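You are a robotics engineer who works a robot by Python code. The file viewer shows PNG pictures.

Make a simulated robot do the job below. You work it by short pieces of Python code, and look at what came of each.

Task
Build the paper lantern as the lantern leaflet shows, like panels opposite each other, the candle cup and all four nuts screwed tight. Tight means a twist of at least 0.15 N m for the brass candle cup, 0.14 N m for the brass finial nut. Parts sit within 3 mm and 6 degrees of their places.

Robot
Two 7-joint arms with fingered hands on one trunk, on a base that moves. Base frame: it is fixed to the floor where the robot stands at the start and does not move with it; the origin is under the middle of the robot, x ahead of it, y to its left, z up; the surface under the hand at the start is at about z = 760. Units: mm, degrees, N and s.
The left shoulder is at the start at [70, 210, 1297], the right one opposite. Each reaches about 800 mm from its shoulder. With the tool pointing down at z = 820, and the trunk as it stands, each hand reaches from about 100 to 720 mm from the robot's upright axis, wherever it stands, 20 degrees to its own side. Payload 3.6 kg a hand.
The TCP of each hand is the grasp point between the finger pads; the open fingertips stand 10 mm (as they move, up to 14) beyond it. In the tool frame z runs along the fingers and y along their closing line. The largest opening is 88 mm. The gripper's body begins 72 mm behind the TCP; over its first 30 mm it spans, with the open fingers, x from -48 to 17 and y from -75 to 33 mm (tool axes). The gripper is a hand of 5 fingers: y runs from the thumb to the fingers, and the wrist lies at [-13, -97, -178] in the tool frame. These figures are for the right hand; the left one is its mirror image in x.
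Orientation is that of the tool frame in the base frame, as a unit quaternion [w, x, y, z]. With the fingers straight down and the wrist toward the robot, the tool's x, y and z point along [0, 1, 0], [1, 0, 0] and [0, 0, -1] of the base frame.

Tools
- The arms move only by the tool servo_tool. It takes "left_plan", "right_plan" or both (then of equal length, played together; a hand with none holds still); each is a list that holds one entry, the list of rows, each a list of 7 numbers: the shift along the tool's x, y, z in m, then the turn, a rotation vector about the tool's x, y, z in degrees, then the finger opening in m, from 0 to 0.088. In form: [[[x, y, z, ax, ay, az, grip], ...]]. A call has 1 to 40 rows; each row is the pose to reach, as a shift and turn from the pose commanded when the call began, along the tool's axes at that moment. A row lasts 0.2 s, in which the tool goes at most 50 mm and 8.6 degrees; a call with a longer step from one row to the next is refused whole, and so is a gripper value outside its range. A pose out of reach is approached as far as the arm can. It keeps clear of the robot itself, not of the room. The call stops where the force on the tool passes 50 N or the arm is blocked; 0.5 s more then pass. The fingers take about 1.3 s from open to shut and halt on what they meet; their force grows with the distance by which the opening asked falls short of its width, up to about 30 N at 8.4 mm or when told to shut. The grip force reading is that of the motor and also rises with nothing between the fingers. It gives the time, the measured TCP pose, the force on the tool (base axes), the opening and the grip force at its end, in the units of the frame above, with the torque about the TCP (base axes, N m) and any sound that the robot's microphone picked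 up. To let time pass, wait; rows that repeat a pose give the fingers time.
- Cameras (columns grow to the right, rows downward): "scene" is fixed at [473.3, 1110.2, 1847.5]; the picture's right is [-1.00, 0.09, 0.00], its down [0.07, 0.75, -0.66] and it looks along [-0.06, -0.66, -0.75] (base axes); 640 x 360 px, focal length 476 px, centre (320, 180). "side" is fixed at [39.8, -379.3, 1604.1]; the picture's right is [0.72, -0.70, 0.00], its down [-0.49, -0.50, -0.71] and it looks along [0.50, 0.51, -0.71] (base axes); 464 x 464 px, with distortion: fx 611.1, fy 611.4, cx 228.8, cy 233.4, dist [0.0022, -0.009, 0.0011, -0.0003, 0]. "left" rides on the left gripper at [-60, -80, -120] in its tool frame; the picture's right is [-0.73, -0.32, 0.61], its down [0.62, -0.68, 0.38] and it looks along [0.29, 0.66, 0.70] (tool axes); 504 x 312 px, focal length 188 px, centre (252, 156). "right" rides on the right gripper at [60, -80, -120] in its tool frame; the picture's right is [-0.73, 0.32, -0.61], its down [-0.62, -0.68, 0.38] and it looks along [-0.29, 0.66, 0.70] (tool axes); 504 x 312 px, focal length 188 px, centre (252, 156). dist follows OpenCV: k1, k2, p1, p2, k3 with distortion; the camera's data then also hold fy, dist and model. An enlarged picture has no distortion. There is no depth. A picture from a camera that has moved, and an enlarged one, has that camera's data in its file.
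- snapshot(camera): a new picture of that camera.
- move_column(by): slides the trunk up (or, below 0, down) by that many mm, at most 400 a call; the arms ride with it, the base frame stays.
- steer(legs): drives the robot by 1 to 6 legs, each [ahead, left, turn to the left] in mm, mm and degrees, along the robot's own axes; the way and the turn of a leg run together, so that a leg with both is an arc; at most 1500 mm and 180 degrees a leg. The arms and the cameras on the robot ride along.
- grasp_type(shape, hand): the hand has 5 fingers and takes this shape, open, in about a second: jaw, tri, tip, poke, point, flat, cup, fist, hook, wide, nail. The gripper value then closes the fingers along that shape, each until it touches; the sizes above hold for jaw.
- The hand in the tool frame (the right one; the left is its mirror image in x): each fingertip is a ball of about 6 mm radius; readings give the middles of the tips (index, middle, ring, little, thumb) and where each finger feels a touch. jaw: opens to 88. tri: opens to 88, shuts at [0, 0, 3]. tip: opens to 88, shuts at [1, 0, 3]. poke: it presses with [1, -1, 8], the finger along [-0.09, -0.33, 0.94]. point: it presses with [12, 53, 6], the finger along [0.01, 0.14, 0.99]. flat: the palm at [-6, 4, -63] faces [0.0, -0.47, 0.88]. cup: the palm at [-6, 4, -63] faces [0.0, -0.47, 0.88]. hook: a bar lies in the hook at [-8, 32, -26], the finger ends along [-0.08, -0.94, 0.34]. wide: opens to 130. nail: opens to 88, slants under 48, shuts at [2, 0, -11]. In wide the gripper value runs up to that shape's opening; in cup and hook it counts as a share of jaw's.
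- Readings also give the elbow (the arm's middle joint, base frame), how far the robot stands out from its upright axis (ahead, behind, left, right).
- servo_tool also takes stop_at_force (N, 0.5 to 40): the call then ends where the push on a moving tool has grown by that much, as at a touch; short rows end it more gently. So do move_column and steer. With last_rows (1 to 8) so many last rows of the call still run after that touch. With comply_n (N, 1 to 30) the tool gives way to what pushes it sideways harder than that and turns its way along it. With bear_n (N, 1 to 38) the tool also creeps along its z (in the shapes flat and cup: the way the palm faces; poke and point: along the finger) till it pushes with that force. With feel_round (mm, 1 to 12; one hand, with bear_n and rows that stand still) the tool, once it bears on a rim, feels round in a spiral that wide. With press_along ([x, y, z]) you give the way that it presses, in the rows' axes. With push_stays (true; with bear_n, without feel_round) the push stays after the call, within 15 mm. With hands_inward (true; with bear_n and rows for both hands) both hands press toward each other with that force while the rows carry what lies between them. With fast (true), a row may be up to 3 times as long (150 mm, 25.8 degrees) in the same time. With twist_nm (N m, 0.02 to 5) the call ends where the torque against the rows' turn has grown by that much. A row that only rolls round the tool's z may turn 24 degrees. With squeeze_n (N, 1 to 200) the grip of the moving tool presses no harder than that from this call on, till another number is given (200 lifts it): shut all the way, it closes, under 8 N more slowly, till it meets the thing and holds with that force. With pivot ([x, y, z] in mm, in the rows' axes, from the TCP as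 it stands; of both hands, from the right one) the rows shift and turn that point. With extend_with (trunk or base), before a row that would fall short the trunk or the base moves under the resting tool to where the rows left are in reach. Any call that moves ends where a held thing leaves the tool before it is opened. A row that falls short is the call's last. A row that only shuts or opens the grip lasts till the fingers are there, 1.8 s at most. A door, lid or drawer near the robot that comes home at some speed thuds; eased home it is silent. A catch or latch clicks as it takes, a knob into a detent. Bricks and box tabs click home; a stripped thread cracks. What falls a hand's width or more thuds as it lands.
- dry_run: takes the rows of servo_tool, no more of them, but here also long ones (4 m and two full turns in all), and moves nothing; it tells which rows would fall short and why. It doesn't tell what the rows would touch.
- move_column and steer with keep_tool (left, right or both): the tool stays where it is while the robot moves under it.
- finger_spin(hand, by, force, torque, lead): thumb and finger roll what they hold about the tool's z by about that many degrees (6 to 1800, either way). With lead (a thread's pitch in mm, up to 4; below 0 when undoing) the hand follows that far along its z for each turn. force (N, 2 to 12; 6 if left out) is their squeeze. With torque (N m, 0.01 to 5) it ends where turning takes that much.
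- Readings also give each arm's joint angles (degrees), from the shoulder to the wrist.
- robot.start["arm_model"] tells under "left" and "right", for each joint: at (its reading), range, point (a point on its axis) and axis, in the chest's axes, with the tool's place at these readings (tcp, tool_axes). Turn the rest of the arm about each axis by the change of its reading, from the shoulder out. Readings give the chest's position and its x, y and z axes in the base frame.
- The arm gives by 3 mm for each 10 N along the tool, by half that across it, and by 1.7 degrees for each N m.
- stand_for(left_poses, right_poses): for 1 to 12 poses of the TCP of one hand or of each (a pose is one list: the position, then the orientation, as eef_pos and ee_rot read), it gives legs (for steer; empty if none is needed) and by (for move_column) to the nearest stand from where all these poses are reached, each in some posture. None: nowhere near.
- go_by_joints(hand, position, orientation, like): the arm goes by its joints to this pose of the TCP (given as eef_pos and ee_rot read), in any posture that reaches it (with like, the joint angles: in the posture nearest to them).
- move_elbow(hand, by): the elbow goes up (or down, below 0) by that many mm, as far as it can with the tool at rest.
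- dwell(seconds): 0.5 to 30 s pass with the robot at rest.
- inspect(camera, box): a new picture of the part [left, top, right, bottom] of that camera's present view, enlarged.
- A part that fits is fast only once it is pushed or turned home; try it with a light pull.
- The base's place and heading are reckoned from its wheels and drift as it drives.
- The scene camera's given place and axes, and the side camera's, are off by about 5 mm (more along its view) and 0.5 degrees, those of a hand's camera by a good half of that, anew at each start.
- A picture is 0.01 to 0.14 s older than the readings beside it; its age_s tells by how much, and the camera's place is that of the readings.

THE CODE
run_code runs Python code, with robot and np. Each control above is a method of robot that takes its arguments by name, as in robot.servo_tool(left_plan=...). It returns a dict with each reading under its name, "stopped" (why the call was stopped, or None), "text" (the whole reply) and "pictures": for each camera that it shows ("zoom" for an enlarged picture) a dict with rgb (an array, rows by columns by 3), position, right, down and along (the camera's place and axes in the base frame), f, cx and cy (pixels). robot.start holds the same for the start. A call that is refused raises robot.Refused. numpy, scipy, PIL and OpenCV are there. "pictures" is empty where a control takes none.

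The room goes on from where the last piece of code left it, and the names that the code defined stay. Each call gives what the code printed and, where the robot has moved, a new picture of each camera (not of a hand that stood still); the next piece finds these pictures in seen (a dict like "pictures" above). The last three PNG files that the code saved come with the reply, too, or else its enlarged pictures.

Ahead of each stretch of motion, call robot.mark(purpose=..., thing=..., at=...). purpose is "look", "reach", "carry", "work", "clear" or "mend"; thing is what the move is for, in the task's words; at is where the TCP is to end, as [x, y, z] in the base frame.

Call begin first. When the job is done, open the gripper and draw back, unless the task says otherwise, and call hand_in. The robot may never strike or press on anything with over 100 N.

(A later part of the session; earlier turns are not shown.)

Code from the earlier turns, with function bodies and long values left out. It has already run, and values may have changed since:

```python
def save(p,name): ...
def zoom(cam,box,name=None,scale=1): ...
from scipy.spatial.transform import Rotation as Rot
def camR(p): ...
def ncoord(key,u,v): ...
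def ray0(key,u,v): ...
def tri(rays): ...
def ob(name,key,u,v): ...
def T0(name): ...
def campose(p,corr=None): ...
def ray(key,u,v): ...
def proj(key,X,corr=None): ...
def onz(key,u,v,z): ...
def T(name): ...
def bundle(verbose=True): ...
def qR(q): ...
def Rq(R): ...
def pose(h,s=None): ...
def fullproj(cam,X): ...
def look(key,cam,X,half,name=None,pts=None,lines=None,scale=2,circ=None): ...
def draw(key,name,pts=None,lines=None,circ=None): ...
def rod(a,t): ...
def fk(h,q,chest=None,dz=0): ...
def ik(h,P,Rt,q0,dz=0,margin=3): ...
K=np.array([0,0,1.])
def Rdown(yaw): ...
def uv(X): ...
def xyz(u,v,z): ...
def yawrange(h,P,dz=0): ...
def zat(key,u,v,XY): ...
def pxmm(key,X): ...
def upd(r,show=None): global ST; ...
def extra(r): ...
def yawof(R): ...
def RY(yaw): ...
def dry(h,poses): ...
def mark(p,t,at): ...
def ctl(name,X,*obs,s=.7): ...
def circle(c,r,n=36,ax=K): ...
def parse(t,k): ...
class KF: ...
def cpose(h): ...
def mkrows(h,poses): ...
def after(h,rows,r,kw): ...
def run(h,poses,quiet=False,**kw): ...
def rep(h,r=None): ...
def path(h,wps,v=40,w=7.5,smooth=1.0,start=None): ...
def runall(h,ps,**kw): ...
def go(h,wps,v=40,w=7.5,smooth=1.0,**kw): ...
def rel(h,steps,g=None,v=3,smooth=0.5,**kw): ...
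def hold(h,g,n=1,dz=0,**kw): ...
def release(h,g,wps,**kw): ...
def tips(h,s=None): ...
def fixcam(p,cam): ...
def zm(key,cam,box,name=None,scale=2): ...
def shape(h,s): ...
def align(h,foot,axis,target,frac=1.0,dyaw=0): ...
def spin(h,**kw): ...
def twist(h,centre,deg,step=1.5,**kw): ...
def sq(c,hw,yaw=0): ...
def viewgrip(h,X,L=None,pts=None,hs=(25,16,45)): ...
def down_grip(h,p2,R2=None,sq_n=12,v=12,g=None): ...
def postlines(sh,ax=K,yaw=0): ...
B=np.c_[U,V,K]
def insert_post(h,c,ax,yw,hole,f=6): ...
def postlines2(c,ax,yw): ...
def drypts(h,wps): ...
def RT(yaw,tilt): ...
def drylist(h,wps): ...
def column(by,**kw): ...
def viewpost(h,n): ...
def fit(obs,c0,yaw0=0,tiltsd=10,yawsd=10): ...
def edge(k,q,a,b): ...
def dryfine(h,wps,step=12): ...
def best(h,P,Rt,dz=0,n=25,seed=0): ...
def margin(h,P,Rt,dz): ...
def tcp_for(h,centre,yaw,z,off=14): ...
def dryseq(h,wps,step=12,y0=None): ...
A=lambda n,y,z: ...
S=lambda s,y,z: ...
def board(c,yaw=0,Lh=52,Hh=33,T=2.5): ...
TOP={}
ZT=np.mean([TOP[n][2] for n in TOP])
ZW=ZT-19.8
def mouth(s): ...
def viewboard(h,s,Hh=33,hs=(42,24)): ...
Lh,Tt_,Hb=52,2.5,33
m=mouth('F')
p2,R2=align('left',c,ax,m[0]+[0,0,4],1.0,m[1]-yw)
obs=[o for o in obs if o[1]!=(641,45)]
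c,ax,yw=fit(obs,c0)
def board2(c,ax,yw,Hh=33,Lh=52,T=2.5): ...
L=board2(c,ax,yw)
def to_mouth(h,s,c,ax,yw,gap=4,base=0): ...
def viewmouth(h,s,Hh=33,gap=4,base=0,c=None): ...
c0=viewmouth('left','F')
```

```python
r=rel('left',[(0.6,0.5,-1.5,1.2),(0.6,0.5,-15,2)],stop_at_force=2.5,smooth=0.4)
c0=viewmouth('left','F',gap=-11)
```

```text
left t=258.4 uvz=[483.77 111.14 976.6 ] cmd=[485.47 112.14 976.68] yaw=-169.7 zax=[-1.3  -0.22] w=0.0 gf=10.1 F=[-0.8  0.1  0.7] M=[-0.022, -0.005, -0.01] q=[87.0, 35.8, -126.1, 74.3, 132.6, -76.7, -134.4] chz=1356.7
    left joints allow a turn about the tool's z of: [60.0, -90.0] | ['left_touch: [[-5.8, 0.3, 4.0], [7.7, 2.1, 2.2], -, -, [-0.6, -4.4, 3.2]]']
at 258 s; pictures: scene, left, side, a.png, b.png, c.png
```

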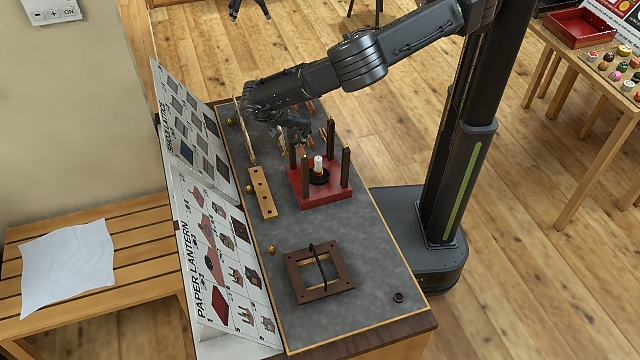

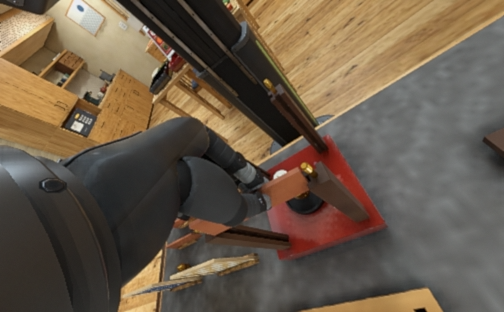

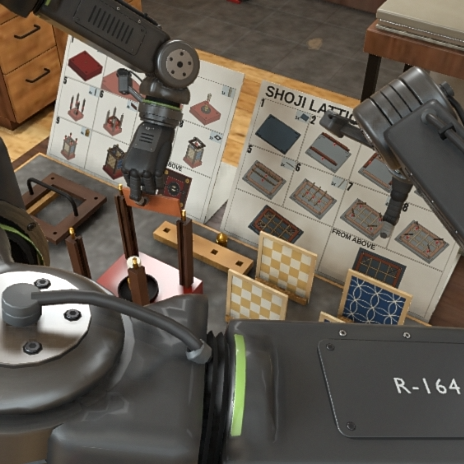

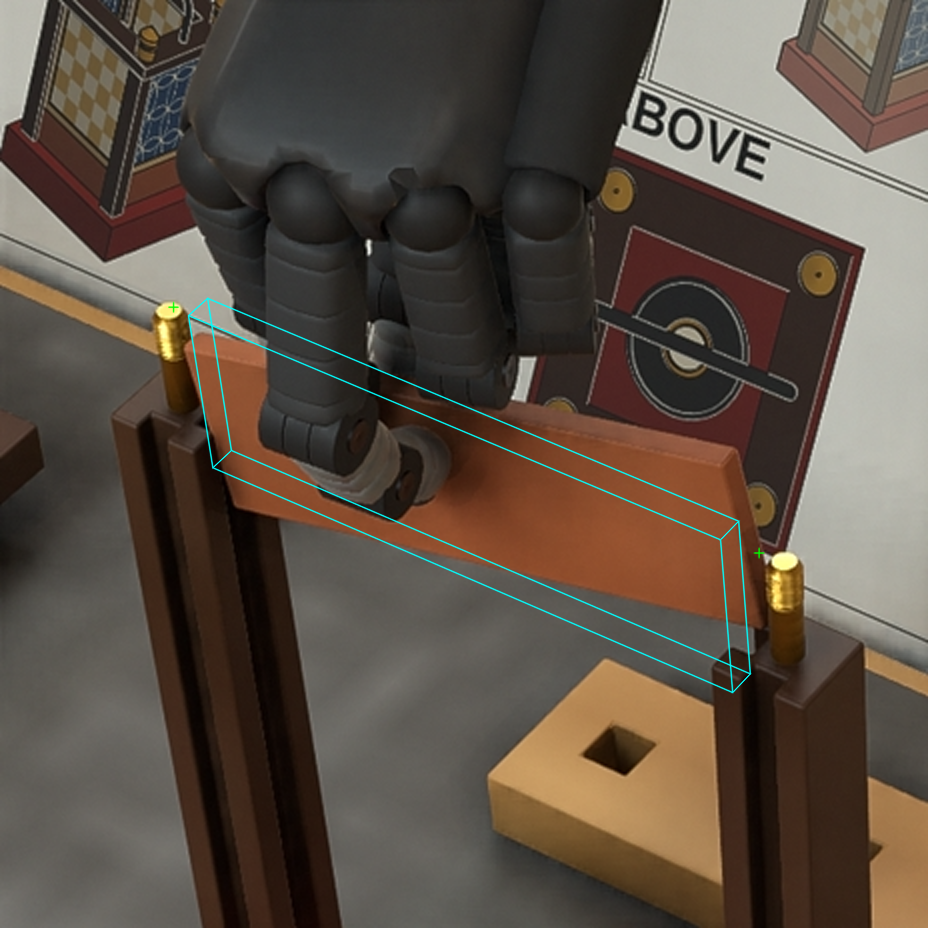

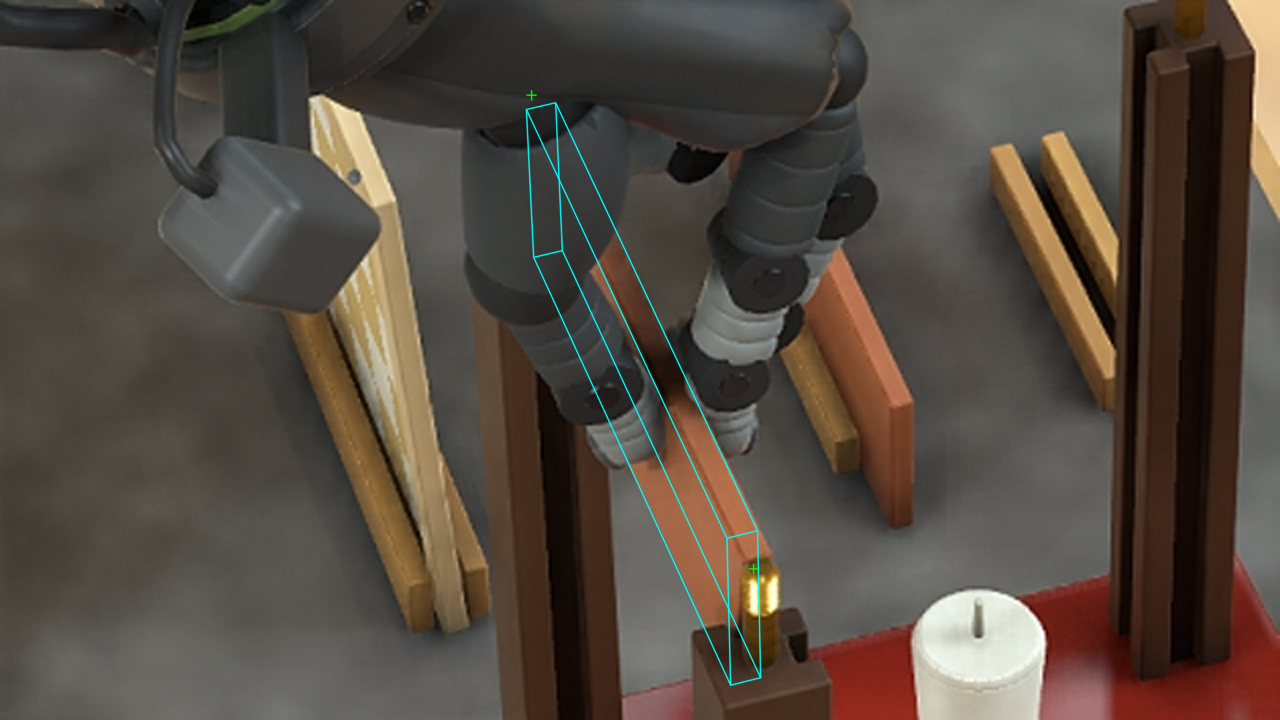

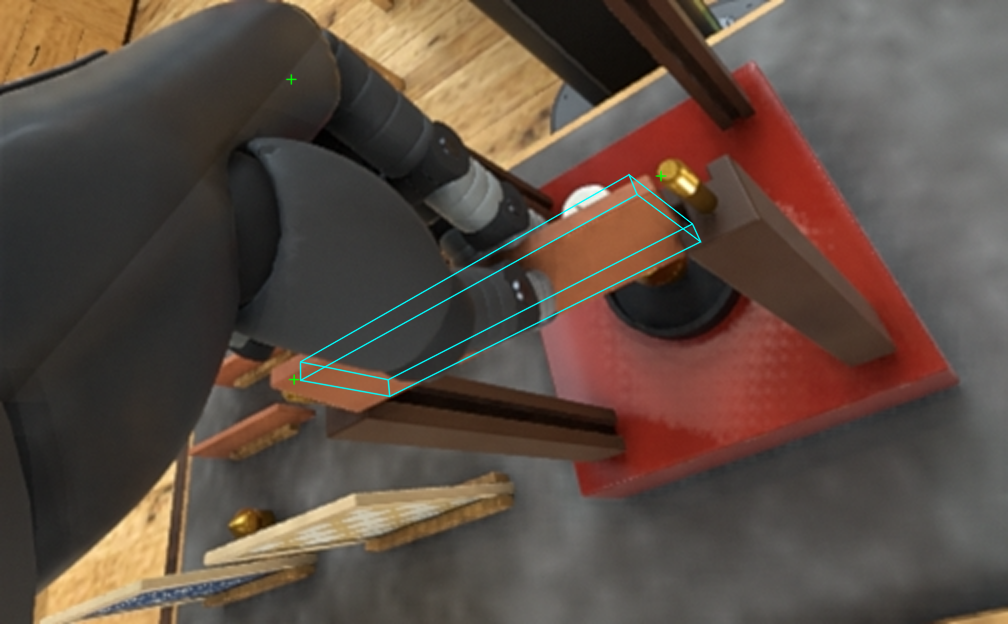

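```python
X=TOP['FR']-[0,0,17]
look('h1','side',X,14,'a.png');look('h2','left',X,30,'b.png');look('h3','right',X,20,'c.png')
```

```text
at 258 s; pictures: a.png, b.png, c.png
```

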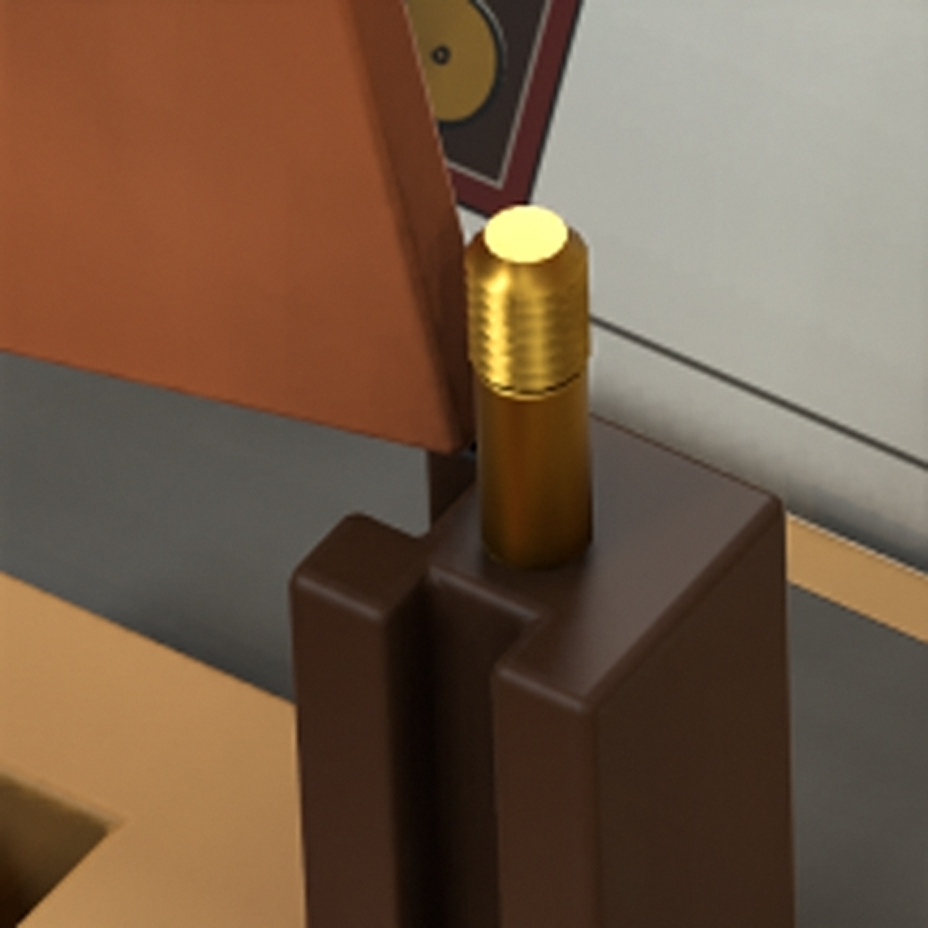

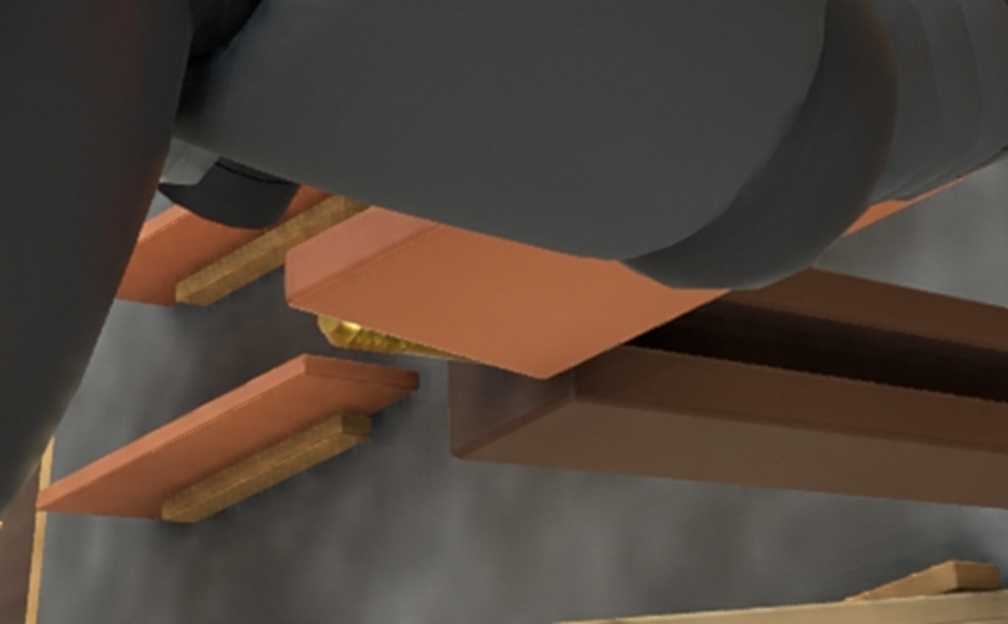

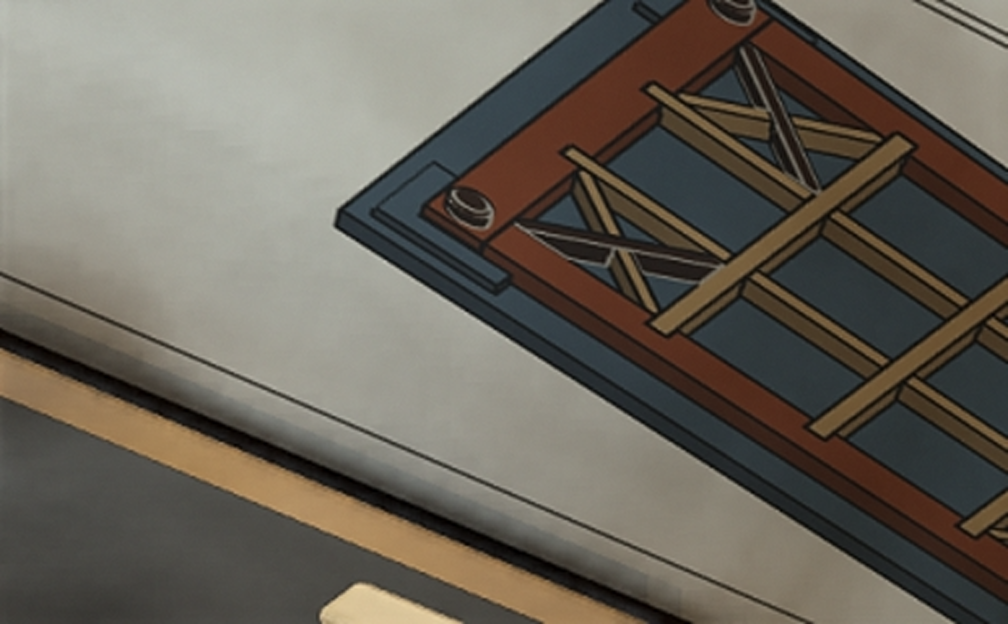

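```python
st=onz('h1',526,234,ZT);print('stud',uv(st),uv(TOP['FR']))
print('stud foot',uv(onz('h1',537,540,ZW)))
for q in[(455,453),(360,513),(428,541),(292,582),(782,503),(585,708),(428,455)]: print(q,uv(onz('h1',*q,ZW))-uv(st))
print('FL',uv(tri([ray('f1',169,311),ray('f2',761,571)])[0]),uv(TOP['FL']))
obs=[('h1',(455,453),(-Tt_,-Lh,0)),('f1',(722,463),(-Tt_,-Lh,Hb)),('f1',(737,448),(Tt_,-Lh,Hb)),('f1',(185,346),(-Tt_,Lh,Hb)),('f1',(236,508),(-Tt_,Lh,0)),('h1',(5,351),(-Tt_,-Lh,0),(-Tt_,Lh,0)),
 ('f2',(742,567),(Tt_,Lh,Hb)),('f2',(770,559),(-Tt_,Lh,Hb)),('f2',(616,243),(-Tt_,Lh,Hb),(-Tt_,-Lh,Hb)),('f2',(657,480),(Tt_,Lh,0),(Tt_,-Lh,0)),('h2',(546,379),(Tt_,-Lh,0)),('h2',(288,305),(Tt_,-Lh,Hb))]
c,ax,yw=fit(obs,c0,tiltsd=20)
L=board2(c,ax,yw);print(uv(L[0][1]),uv(L[0][2]),uv(L[0][0]),uv(L[0][3]));draw('f1','a.png',lines=L);draw('f2','b.png',lines=L)
```

```text
stud [487.79  35.83 980.75] [487.27  40.23 980.75]
stud foot [487.14  35.95 960.95]
(455, 453) [  2.29   7.04 -19.8 ]
(360, 513) [ -3.64   8.52 -19.8 ]
(428, 541) [ -3.51   4.58 -19.8 ]
(292, 582) [ -9.36   8.52 -19.8 ]
(782, 503) [  7.81  -8.51 -19.8 ]
(585, 708) [ -9.05  -8.54 -19.8 ]
(428, 455) [  1.47   8.07 -19.8 ]
FL [484.42 155.36 980.18] [485.39 155.   980.54]
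fit [486.5   93.26 953.55] lean [1.93 9.87] yaw 4.2 sd [0.19 0.2  0.16 0.17 0.42 0.16] res [0.8 0.3 0.7 0.2 1.1 0.6 0.5 0.7 0.4 2.  2.4 0.9]
[492.91  42.33 962.2 ] [487.93  41.98 962.43] [485.06 144.54 944.68] [480.08 144.2  944.91]
at 258 s; pictures: a.png, b.png
```

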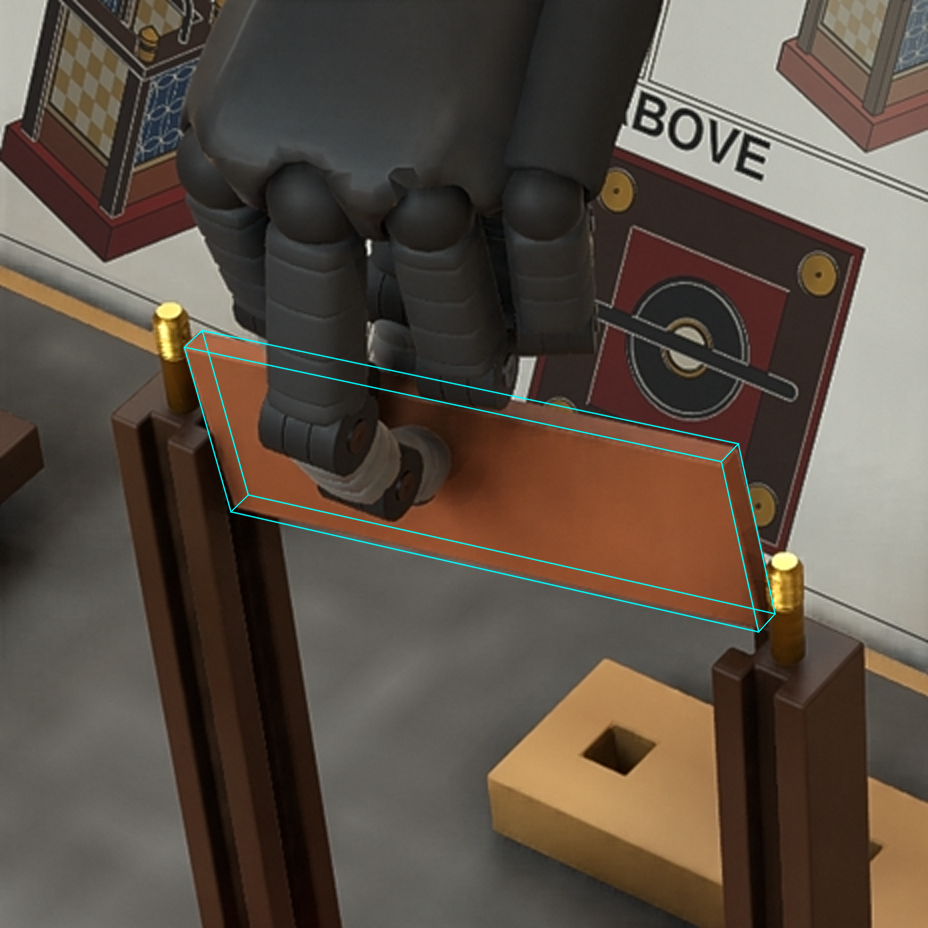

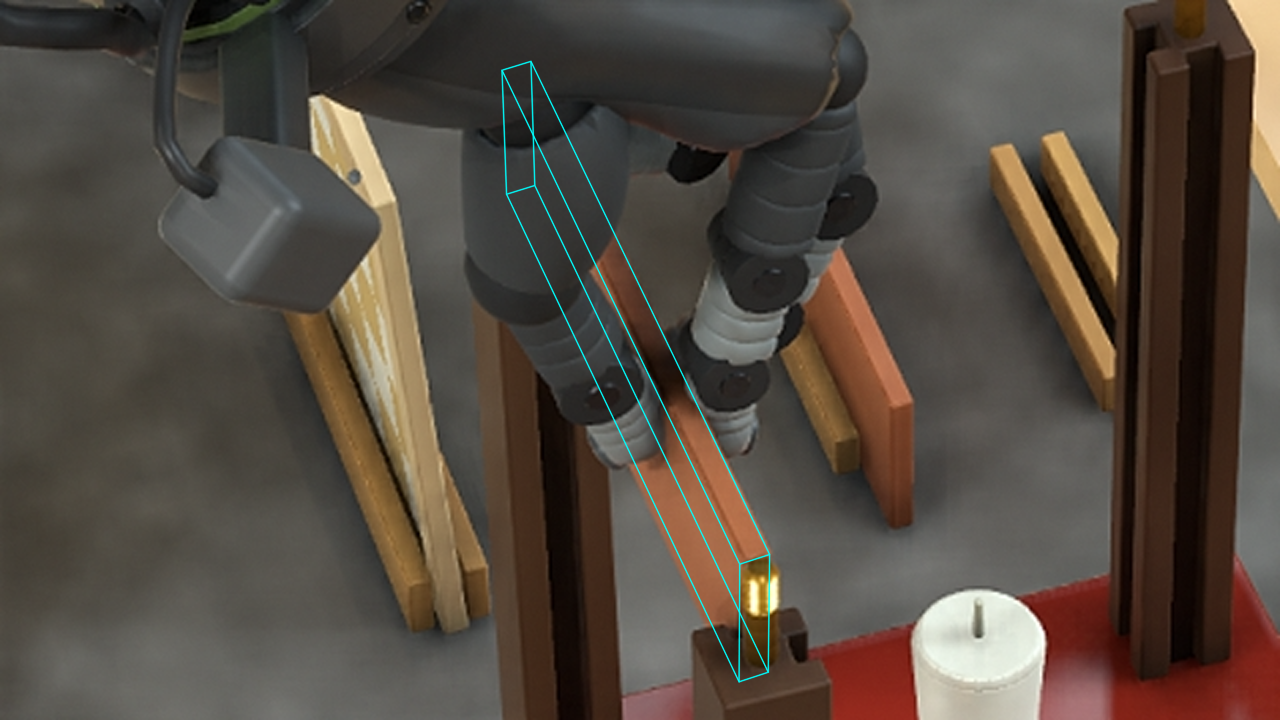

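```python
def frame(c,ax,yw): return Rot.from_rotvec(np.cross(K,ax)).as_matrix()@B@rod(K,np.radians(yw))
def moveobj(h,c,D,c2,D2):
    p,R=cpose(h); M=D2@D.T; return c2+M@(p-c),M@R
# present pose: ends as measured at the posts
cN=xyz(487.3,93.4,952.9); DN=frame(cN,ax,3.6)
ax2=xyz(0,np.sin(np.radians(3)),np.cos(np.radians(3))); c2=xyz(486.1,98.0,ZW-0.6); D2=frame(c2,ax2,1.3)
print([uv(c2+D2@np.array([0,s*52,0])) for s in(-1,1)],[uv(cN+DN@np.array([0,s*52,0])) for s in(-1,1)])
p2,R2=moveobj('left',cN,DN,c2,D2);print(uv(p2),yawof(R2),np.degrees(uv(R2[:,2])[:2]))
p,R=cpose('left')
ps=path('left',[(p+[0,0,1.5],None,0,1.5),(p2,R2,0,3)],w=2,smooth=0.5)
r=dry('left',ps+path('left',[(p2-[0,0,149],None,0,20)],start=ps[-1]))
if 'every row' in r['text']:
    mark('mend','skirt board',p2)
    run('left',ps)
    L=board2(c2,ax2,1.3)
    X=TOP['FR']-[0,0,17]
    look('h1','side',X,14,'a.png',lines=L);look('h2','left',X,30,'b.png',lines=L);look('f1','side',c2+[0,0,12],48,'c.png',lines=L)
```

```text
[array([487.28,  46.08, 963.07]), array([484.92, 149.92, 957.63])] [array([490.71,  42.26, 961.68]), array([483.89, 144.54, 944.12])]
[484.   113.86 986.12] -171.9424697489671 [1.01 6.6 ]
dry 16 : every row is in reach | left fingertips at the last pose, as now bent (base frame): [[437.0, 232.0, 834.0], [441.0, 219.0, 834.0], [455.0, 202.0, 889.0], [460.0, 193.0, 892.0], [450.0, 230.0, 834.0]]
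left t=260.0 uvz=[484.   112.94 985.9 ] cmd=[483.99 113.68 986.06] yaw=-171.9 zax=[0.99 6.56] w=0.0 gf=10.0 F=[ 0.56 -0.24  0.4 ] M=[-0.044, -0.01, -0.02] q=[90.0, 33.8, -128.3, 77.6, 128.4, -77.0, -127.9] chz=1356.7
    left joints allow a turn about the tool's z of: [70.0, -80.0] | ['left_touch: [[-7.4, 0.2, 4.2], [8.3, 2.4, 2.8], -, -, [0.1, -4.3, 2.9]]']
at 260 s; pictures: scene, left, side, a.png, b.png, c.png
```

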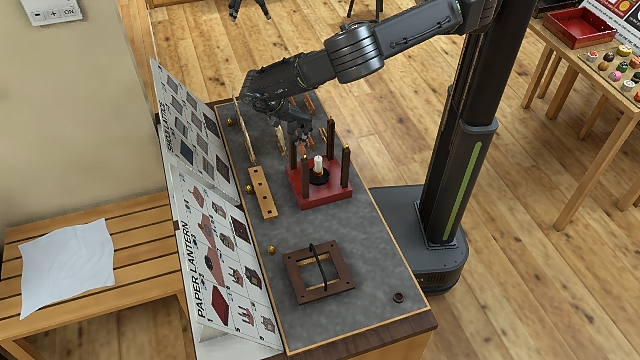

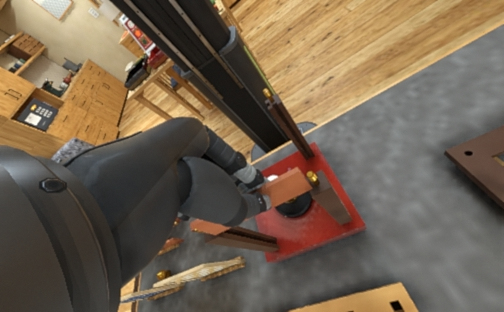

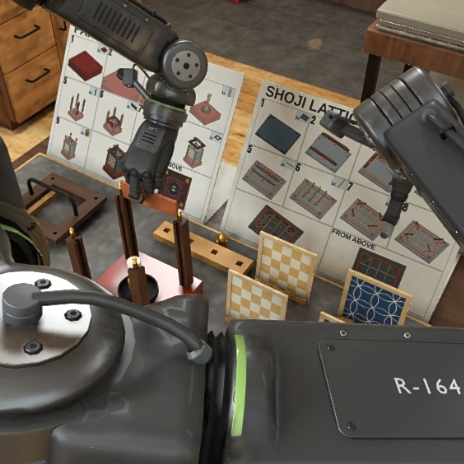

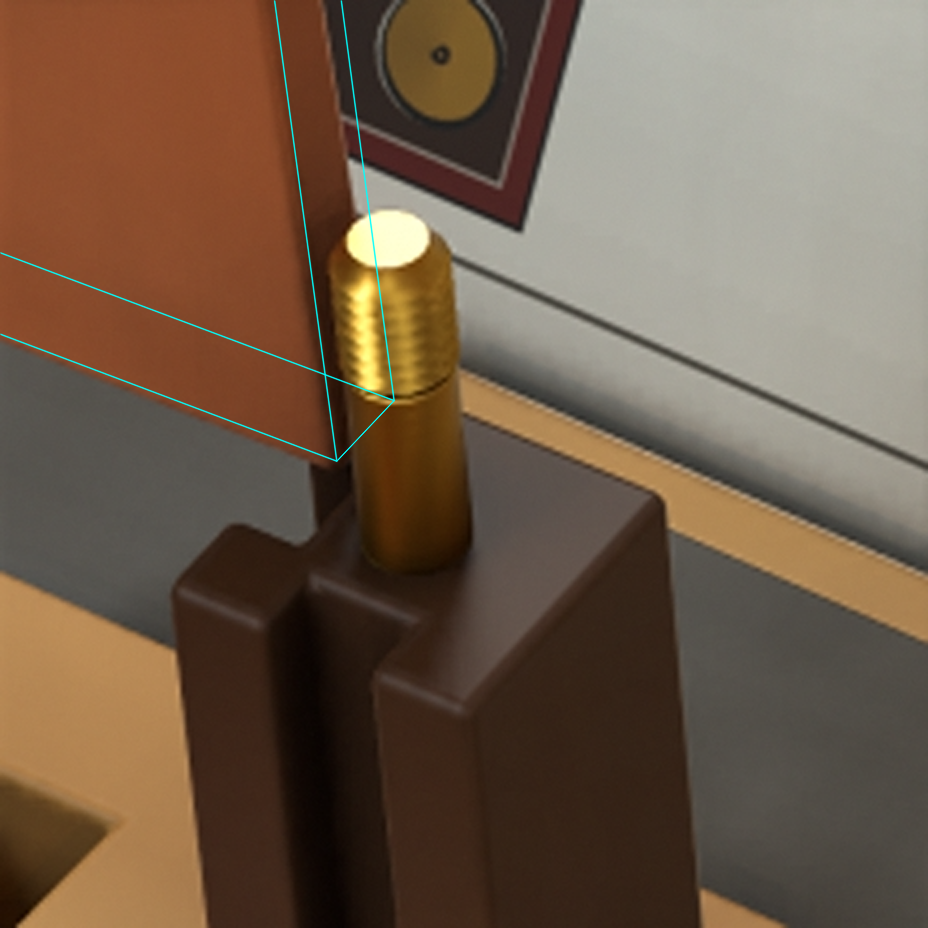

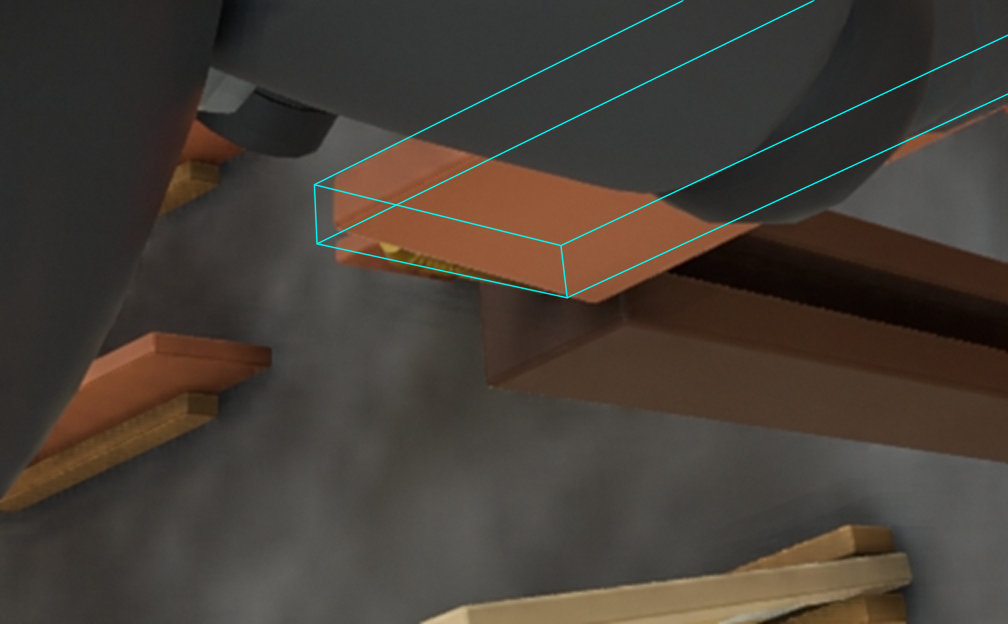

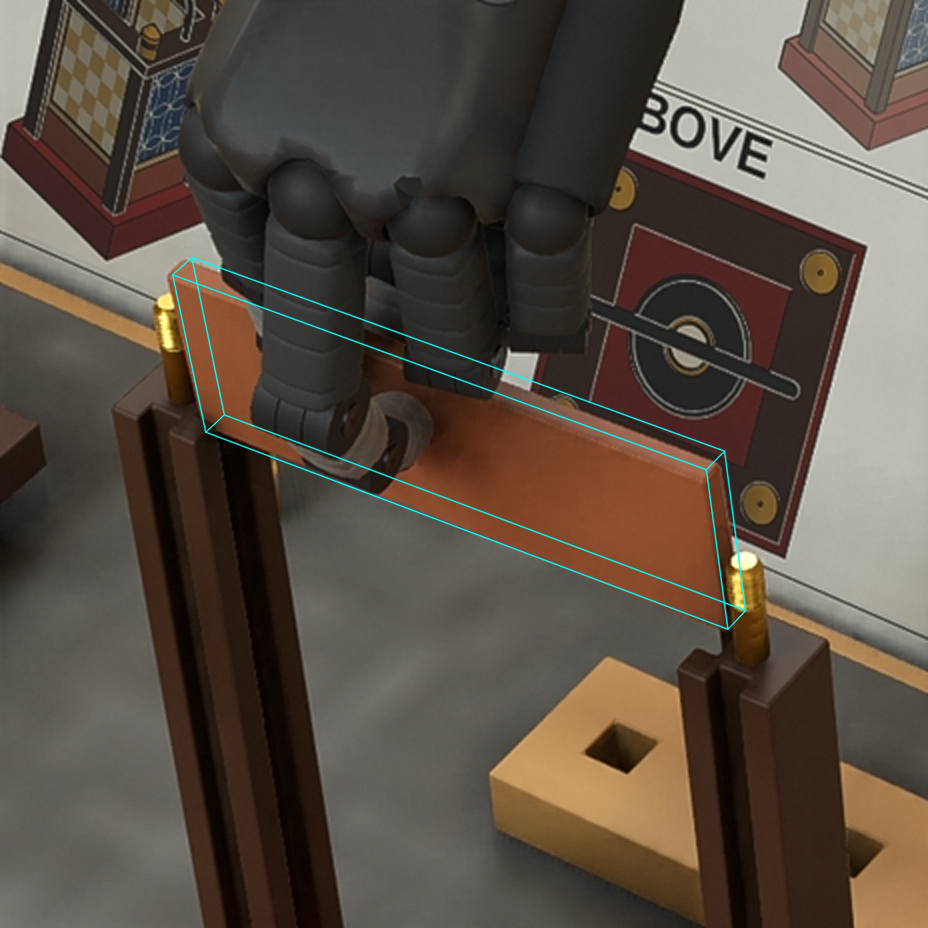

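```python
st=onz('h1',388,238,ZT);print('stud',uv(st),uv(TOP['FR']))
print('corner',uv(onz('h1',333,470,ZW)))
print('FL',uv(onz('f1',165,302,ZT)))
look('f2','scene',c2+[0,0,12],22,'a.png',lines=L,pts=list(TOP.values()))
```

```text
stud [484.06  41.28 980.75] [487.27  40.23 980.75]
corner [485.94  47.22 960.95]
FL [484.93 156.78 980.75]
at 260 s; pictures: a.png
```

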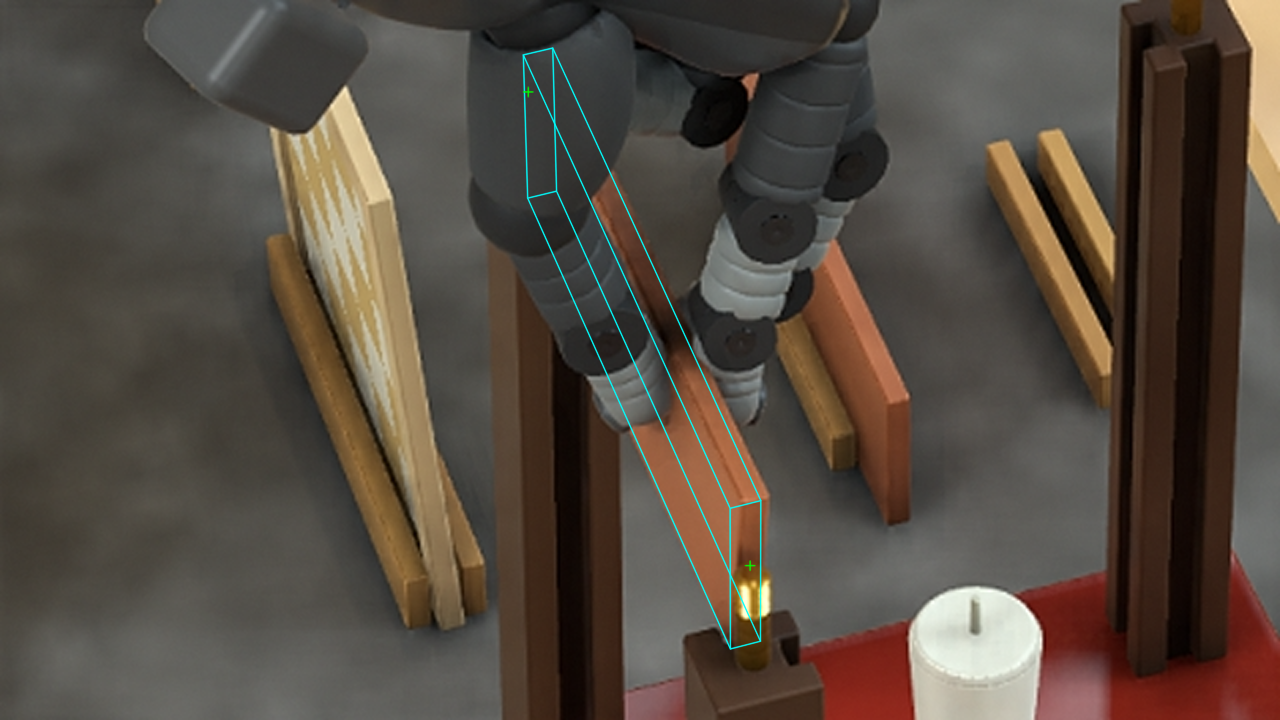

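```python
def turn_about(h,pt,rv_uvz,shift=(0,0,0)):
    p,R=cpose(h); M=Rot.from_rotvec(np.radians(B@np.array(rv_uvz,float))).as_matrix(); return pt+M@(p-pt)+xyz(*shift),M@R
p2,R2=turn_about('left',xyz(484.5,150.5,957.5),(-2.3,0,-1.0),(0.5,-0.7,0))
go('left',[(p2,R2,0,2)],w=1.5,smooth=0.5)
look('h1','side',X,14,'a.png');look('h2','left',X,30,'b.png');look('f1','side',c2+[0,0,12],48,'c.png')
```

```text
left t=260.9 uvz=[483.2  114.27 987.9 ] cmd=[483.74 114.19 987.59] yaw=-172.8 zax=[1.11 4.26] w=0.0 gf=10.3 F=[0.15 0.17 0.6 ] M=[0.022, -0.036, 0.01] q=[90.0, 35.0, -127.6, 78.4, 128.2, -76.8, -129.9] chz=1356.7
    left joints allow a turn about the tool's z of: [70.0, -90.0] | ['left_touch: [[-6.2, 0.0, 4.3], [8.2, 2.6, 2.6], -, -, [0.1, -3.7, 3.0]]']
at 261 s; pictures: scene, side, a.png, b.png, c.png
```

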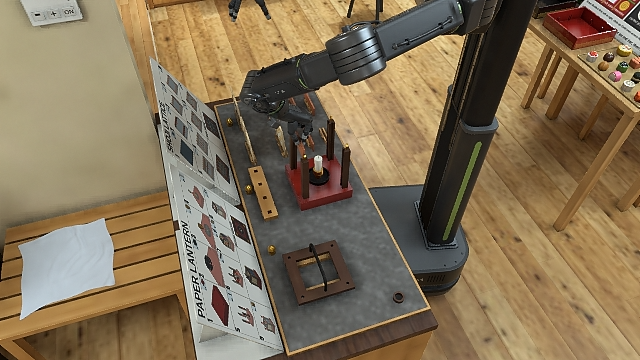

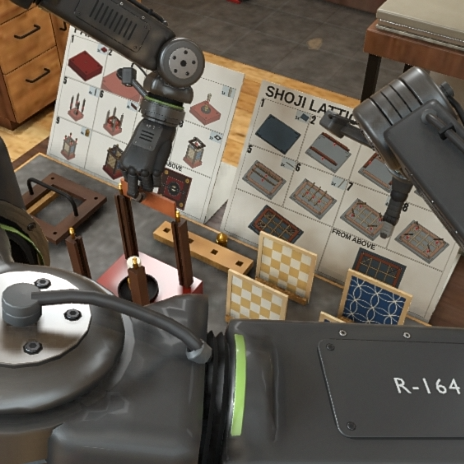

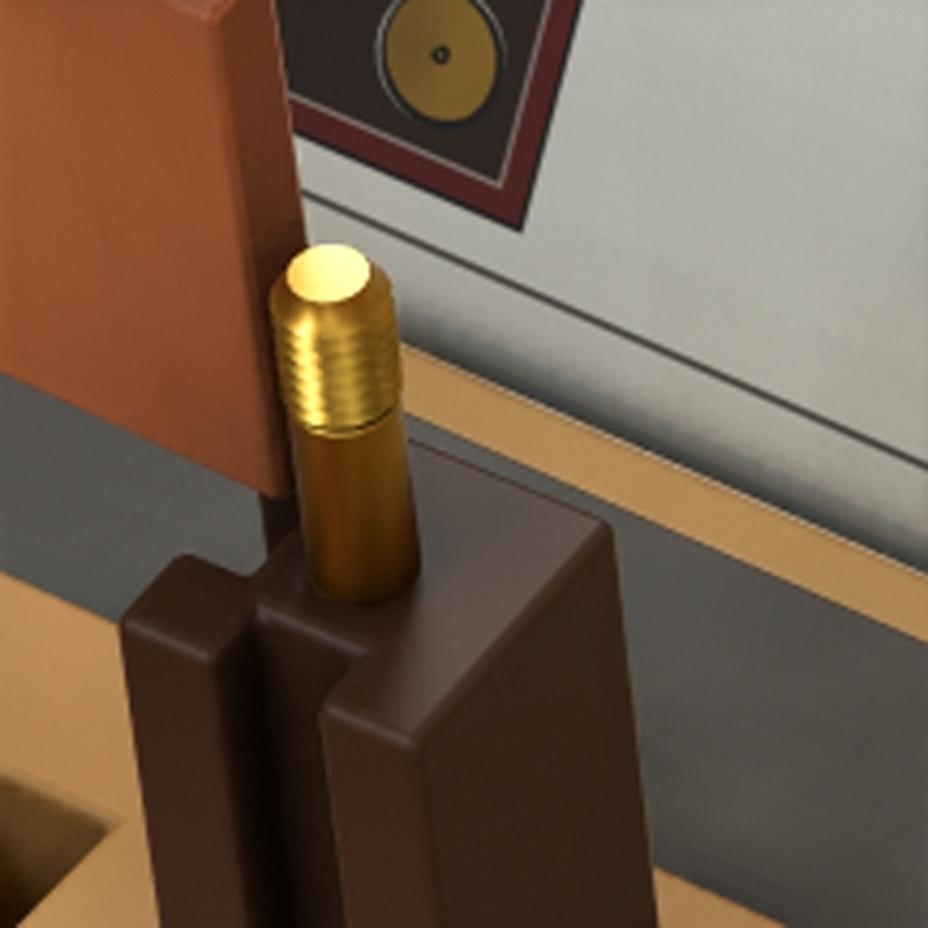

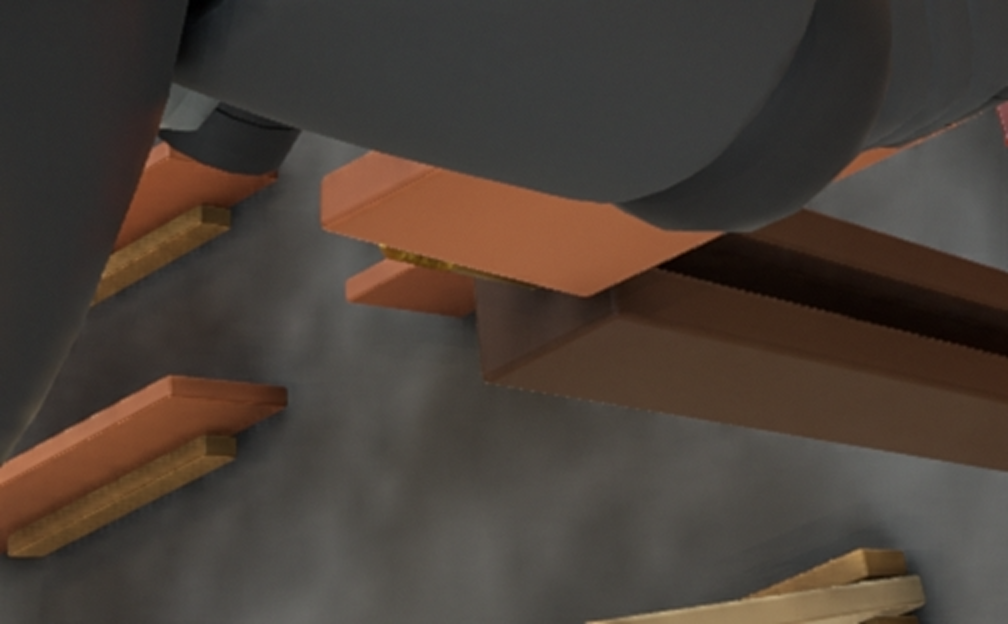

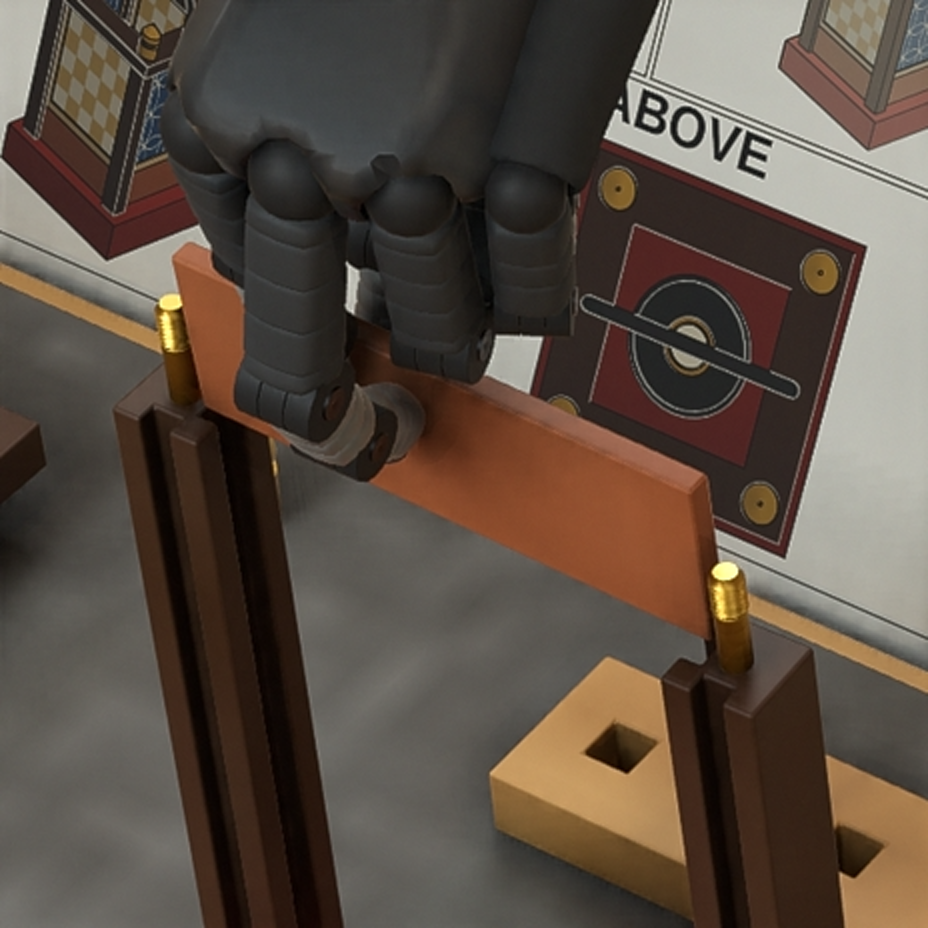

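```python
Rh=Rot.from_rotvec(np.radians(B@np.array([0,1.25,0]))).as_matrix()@RY(-171); print(np.degrees(uv(Rh[:,2])[:2]))
go('left',[(xyz(485.0,112.3,992.5),Rh,0,2.5)],w=2,smooth=0.5)
look('h1','side',X,14,'a.png');look('h2','left',X,30,'b.png');look('f1','side',c2+[0,0,12],48,'c.png')
```

```text
[-1.25  0.  ]
left t=262.1 uvz=[483.08 113.37 991.8 ] cmd=[484.7  112.47 992.4 ] yaw=-171.0 zax=[-1.22 -0.01] w=0.0 gf=9.8 F=[ 0.7  -0.07  0.7 ] M=[-0.007, 0.012, -0.01] q=[88.7, 37.0, -125.1, 76.7, 131.1, -78.2, -133.5] chz=1356.7
    left joints allow a turn about the tool's z of: [60.0, -90.0] | ['left_touch: [[-6.2, 0.1, 3.9], [7.6, 2.0, 3.0], -, -, [0.0, -3.6, 2.6]]']
at 262 s; pictures: scene, left, side, a.png, b.png, c.png
```

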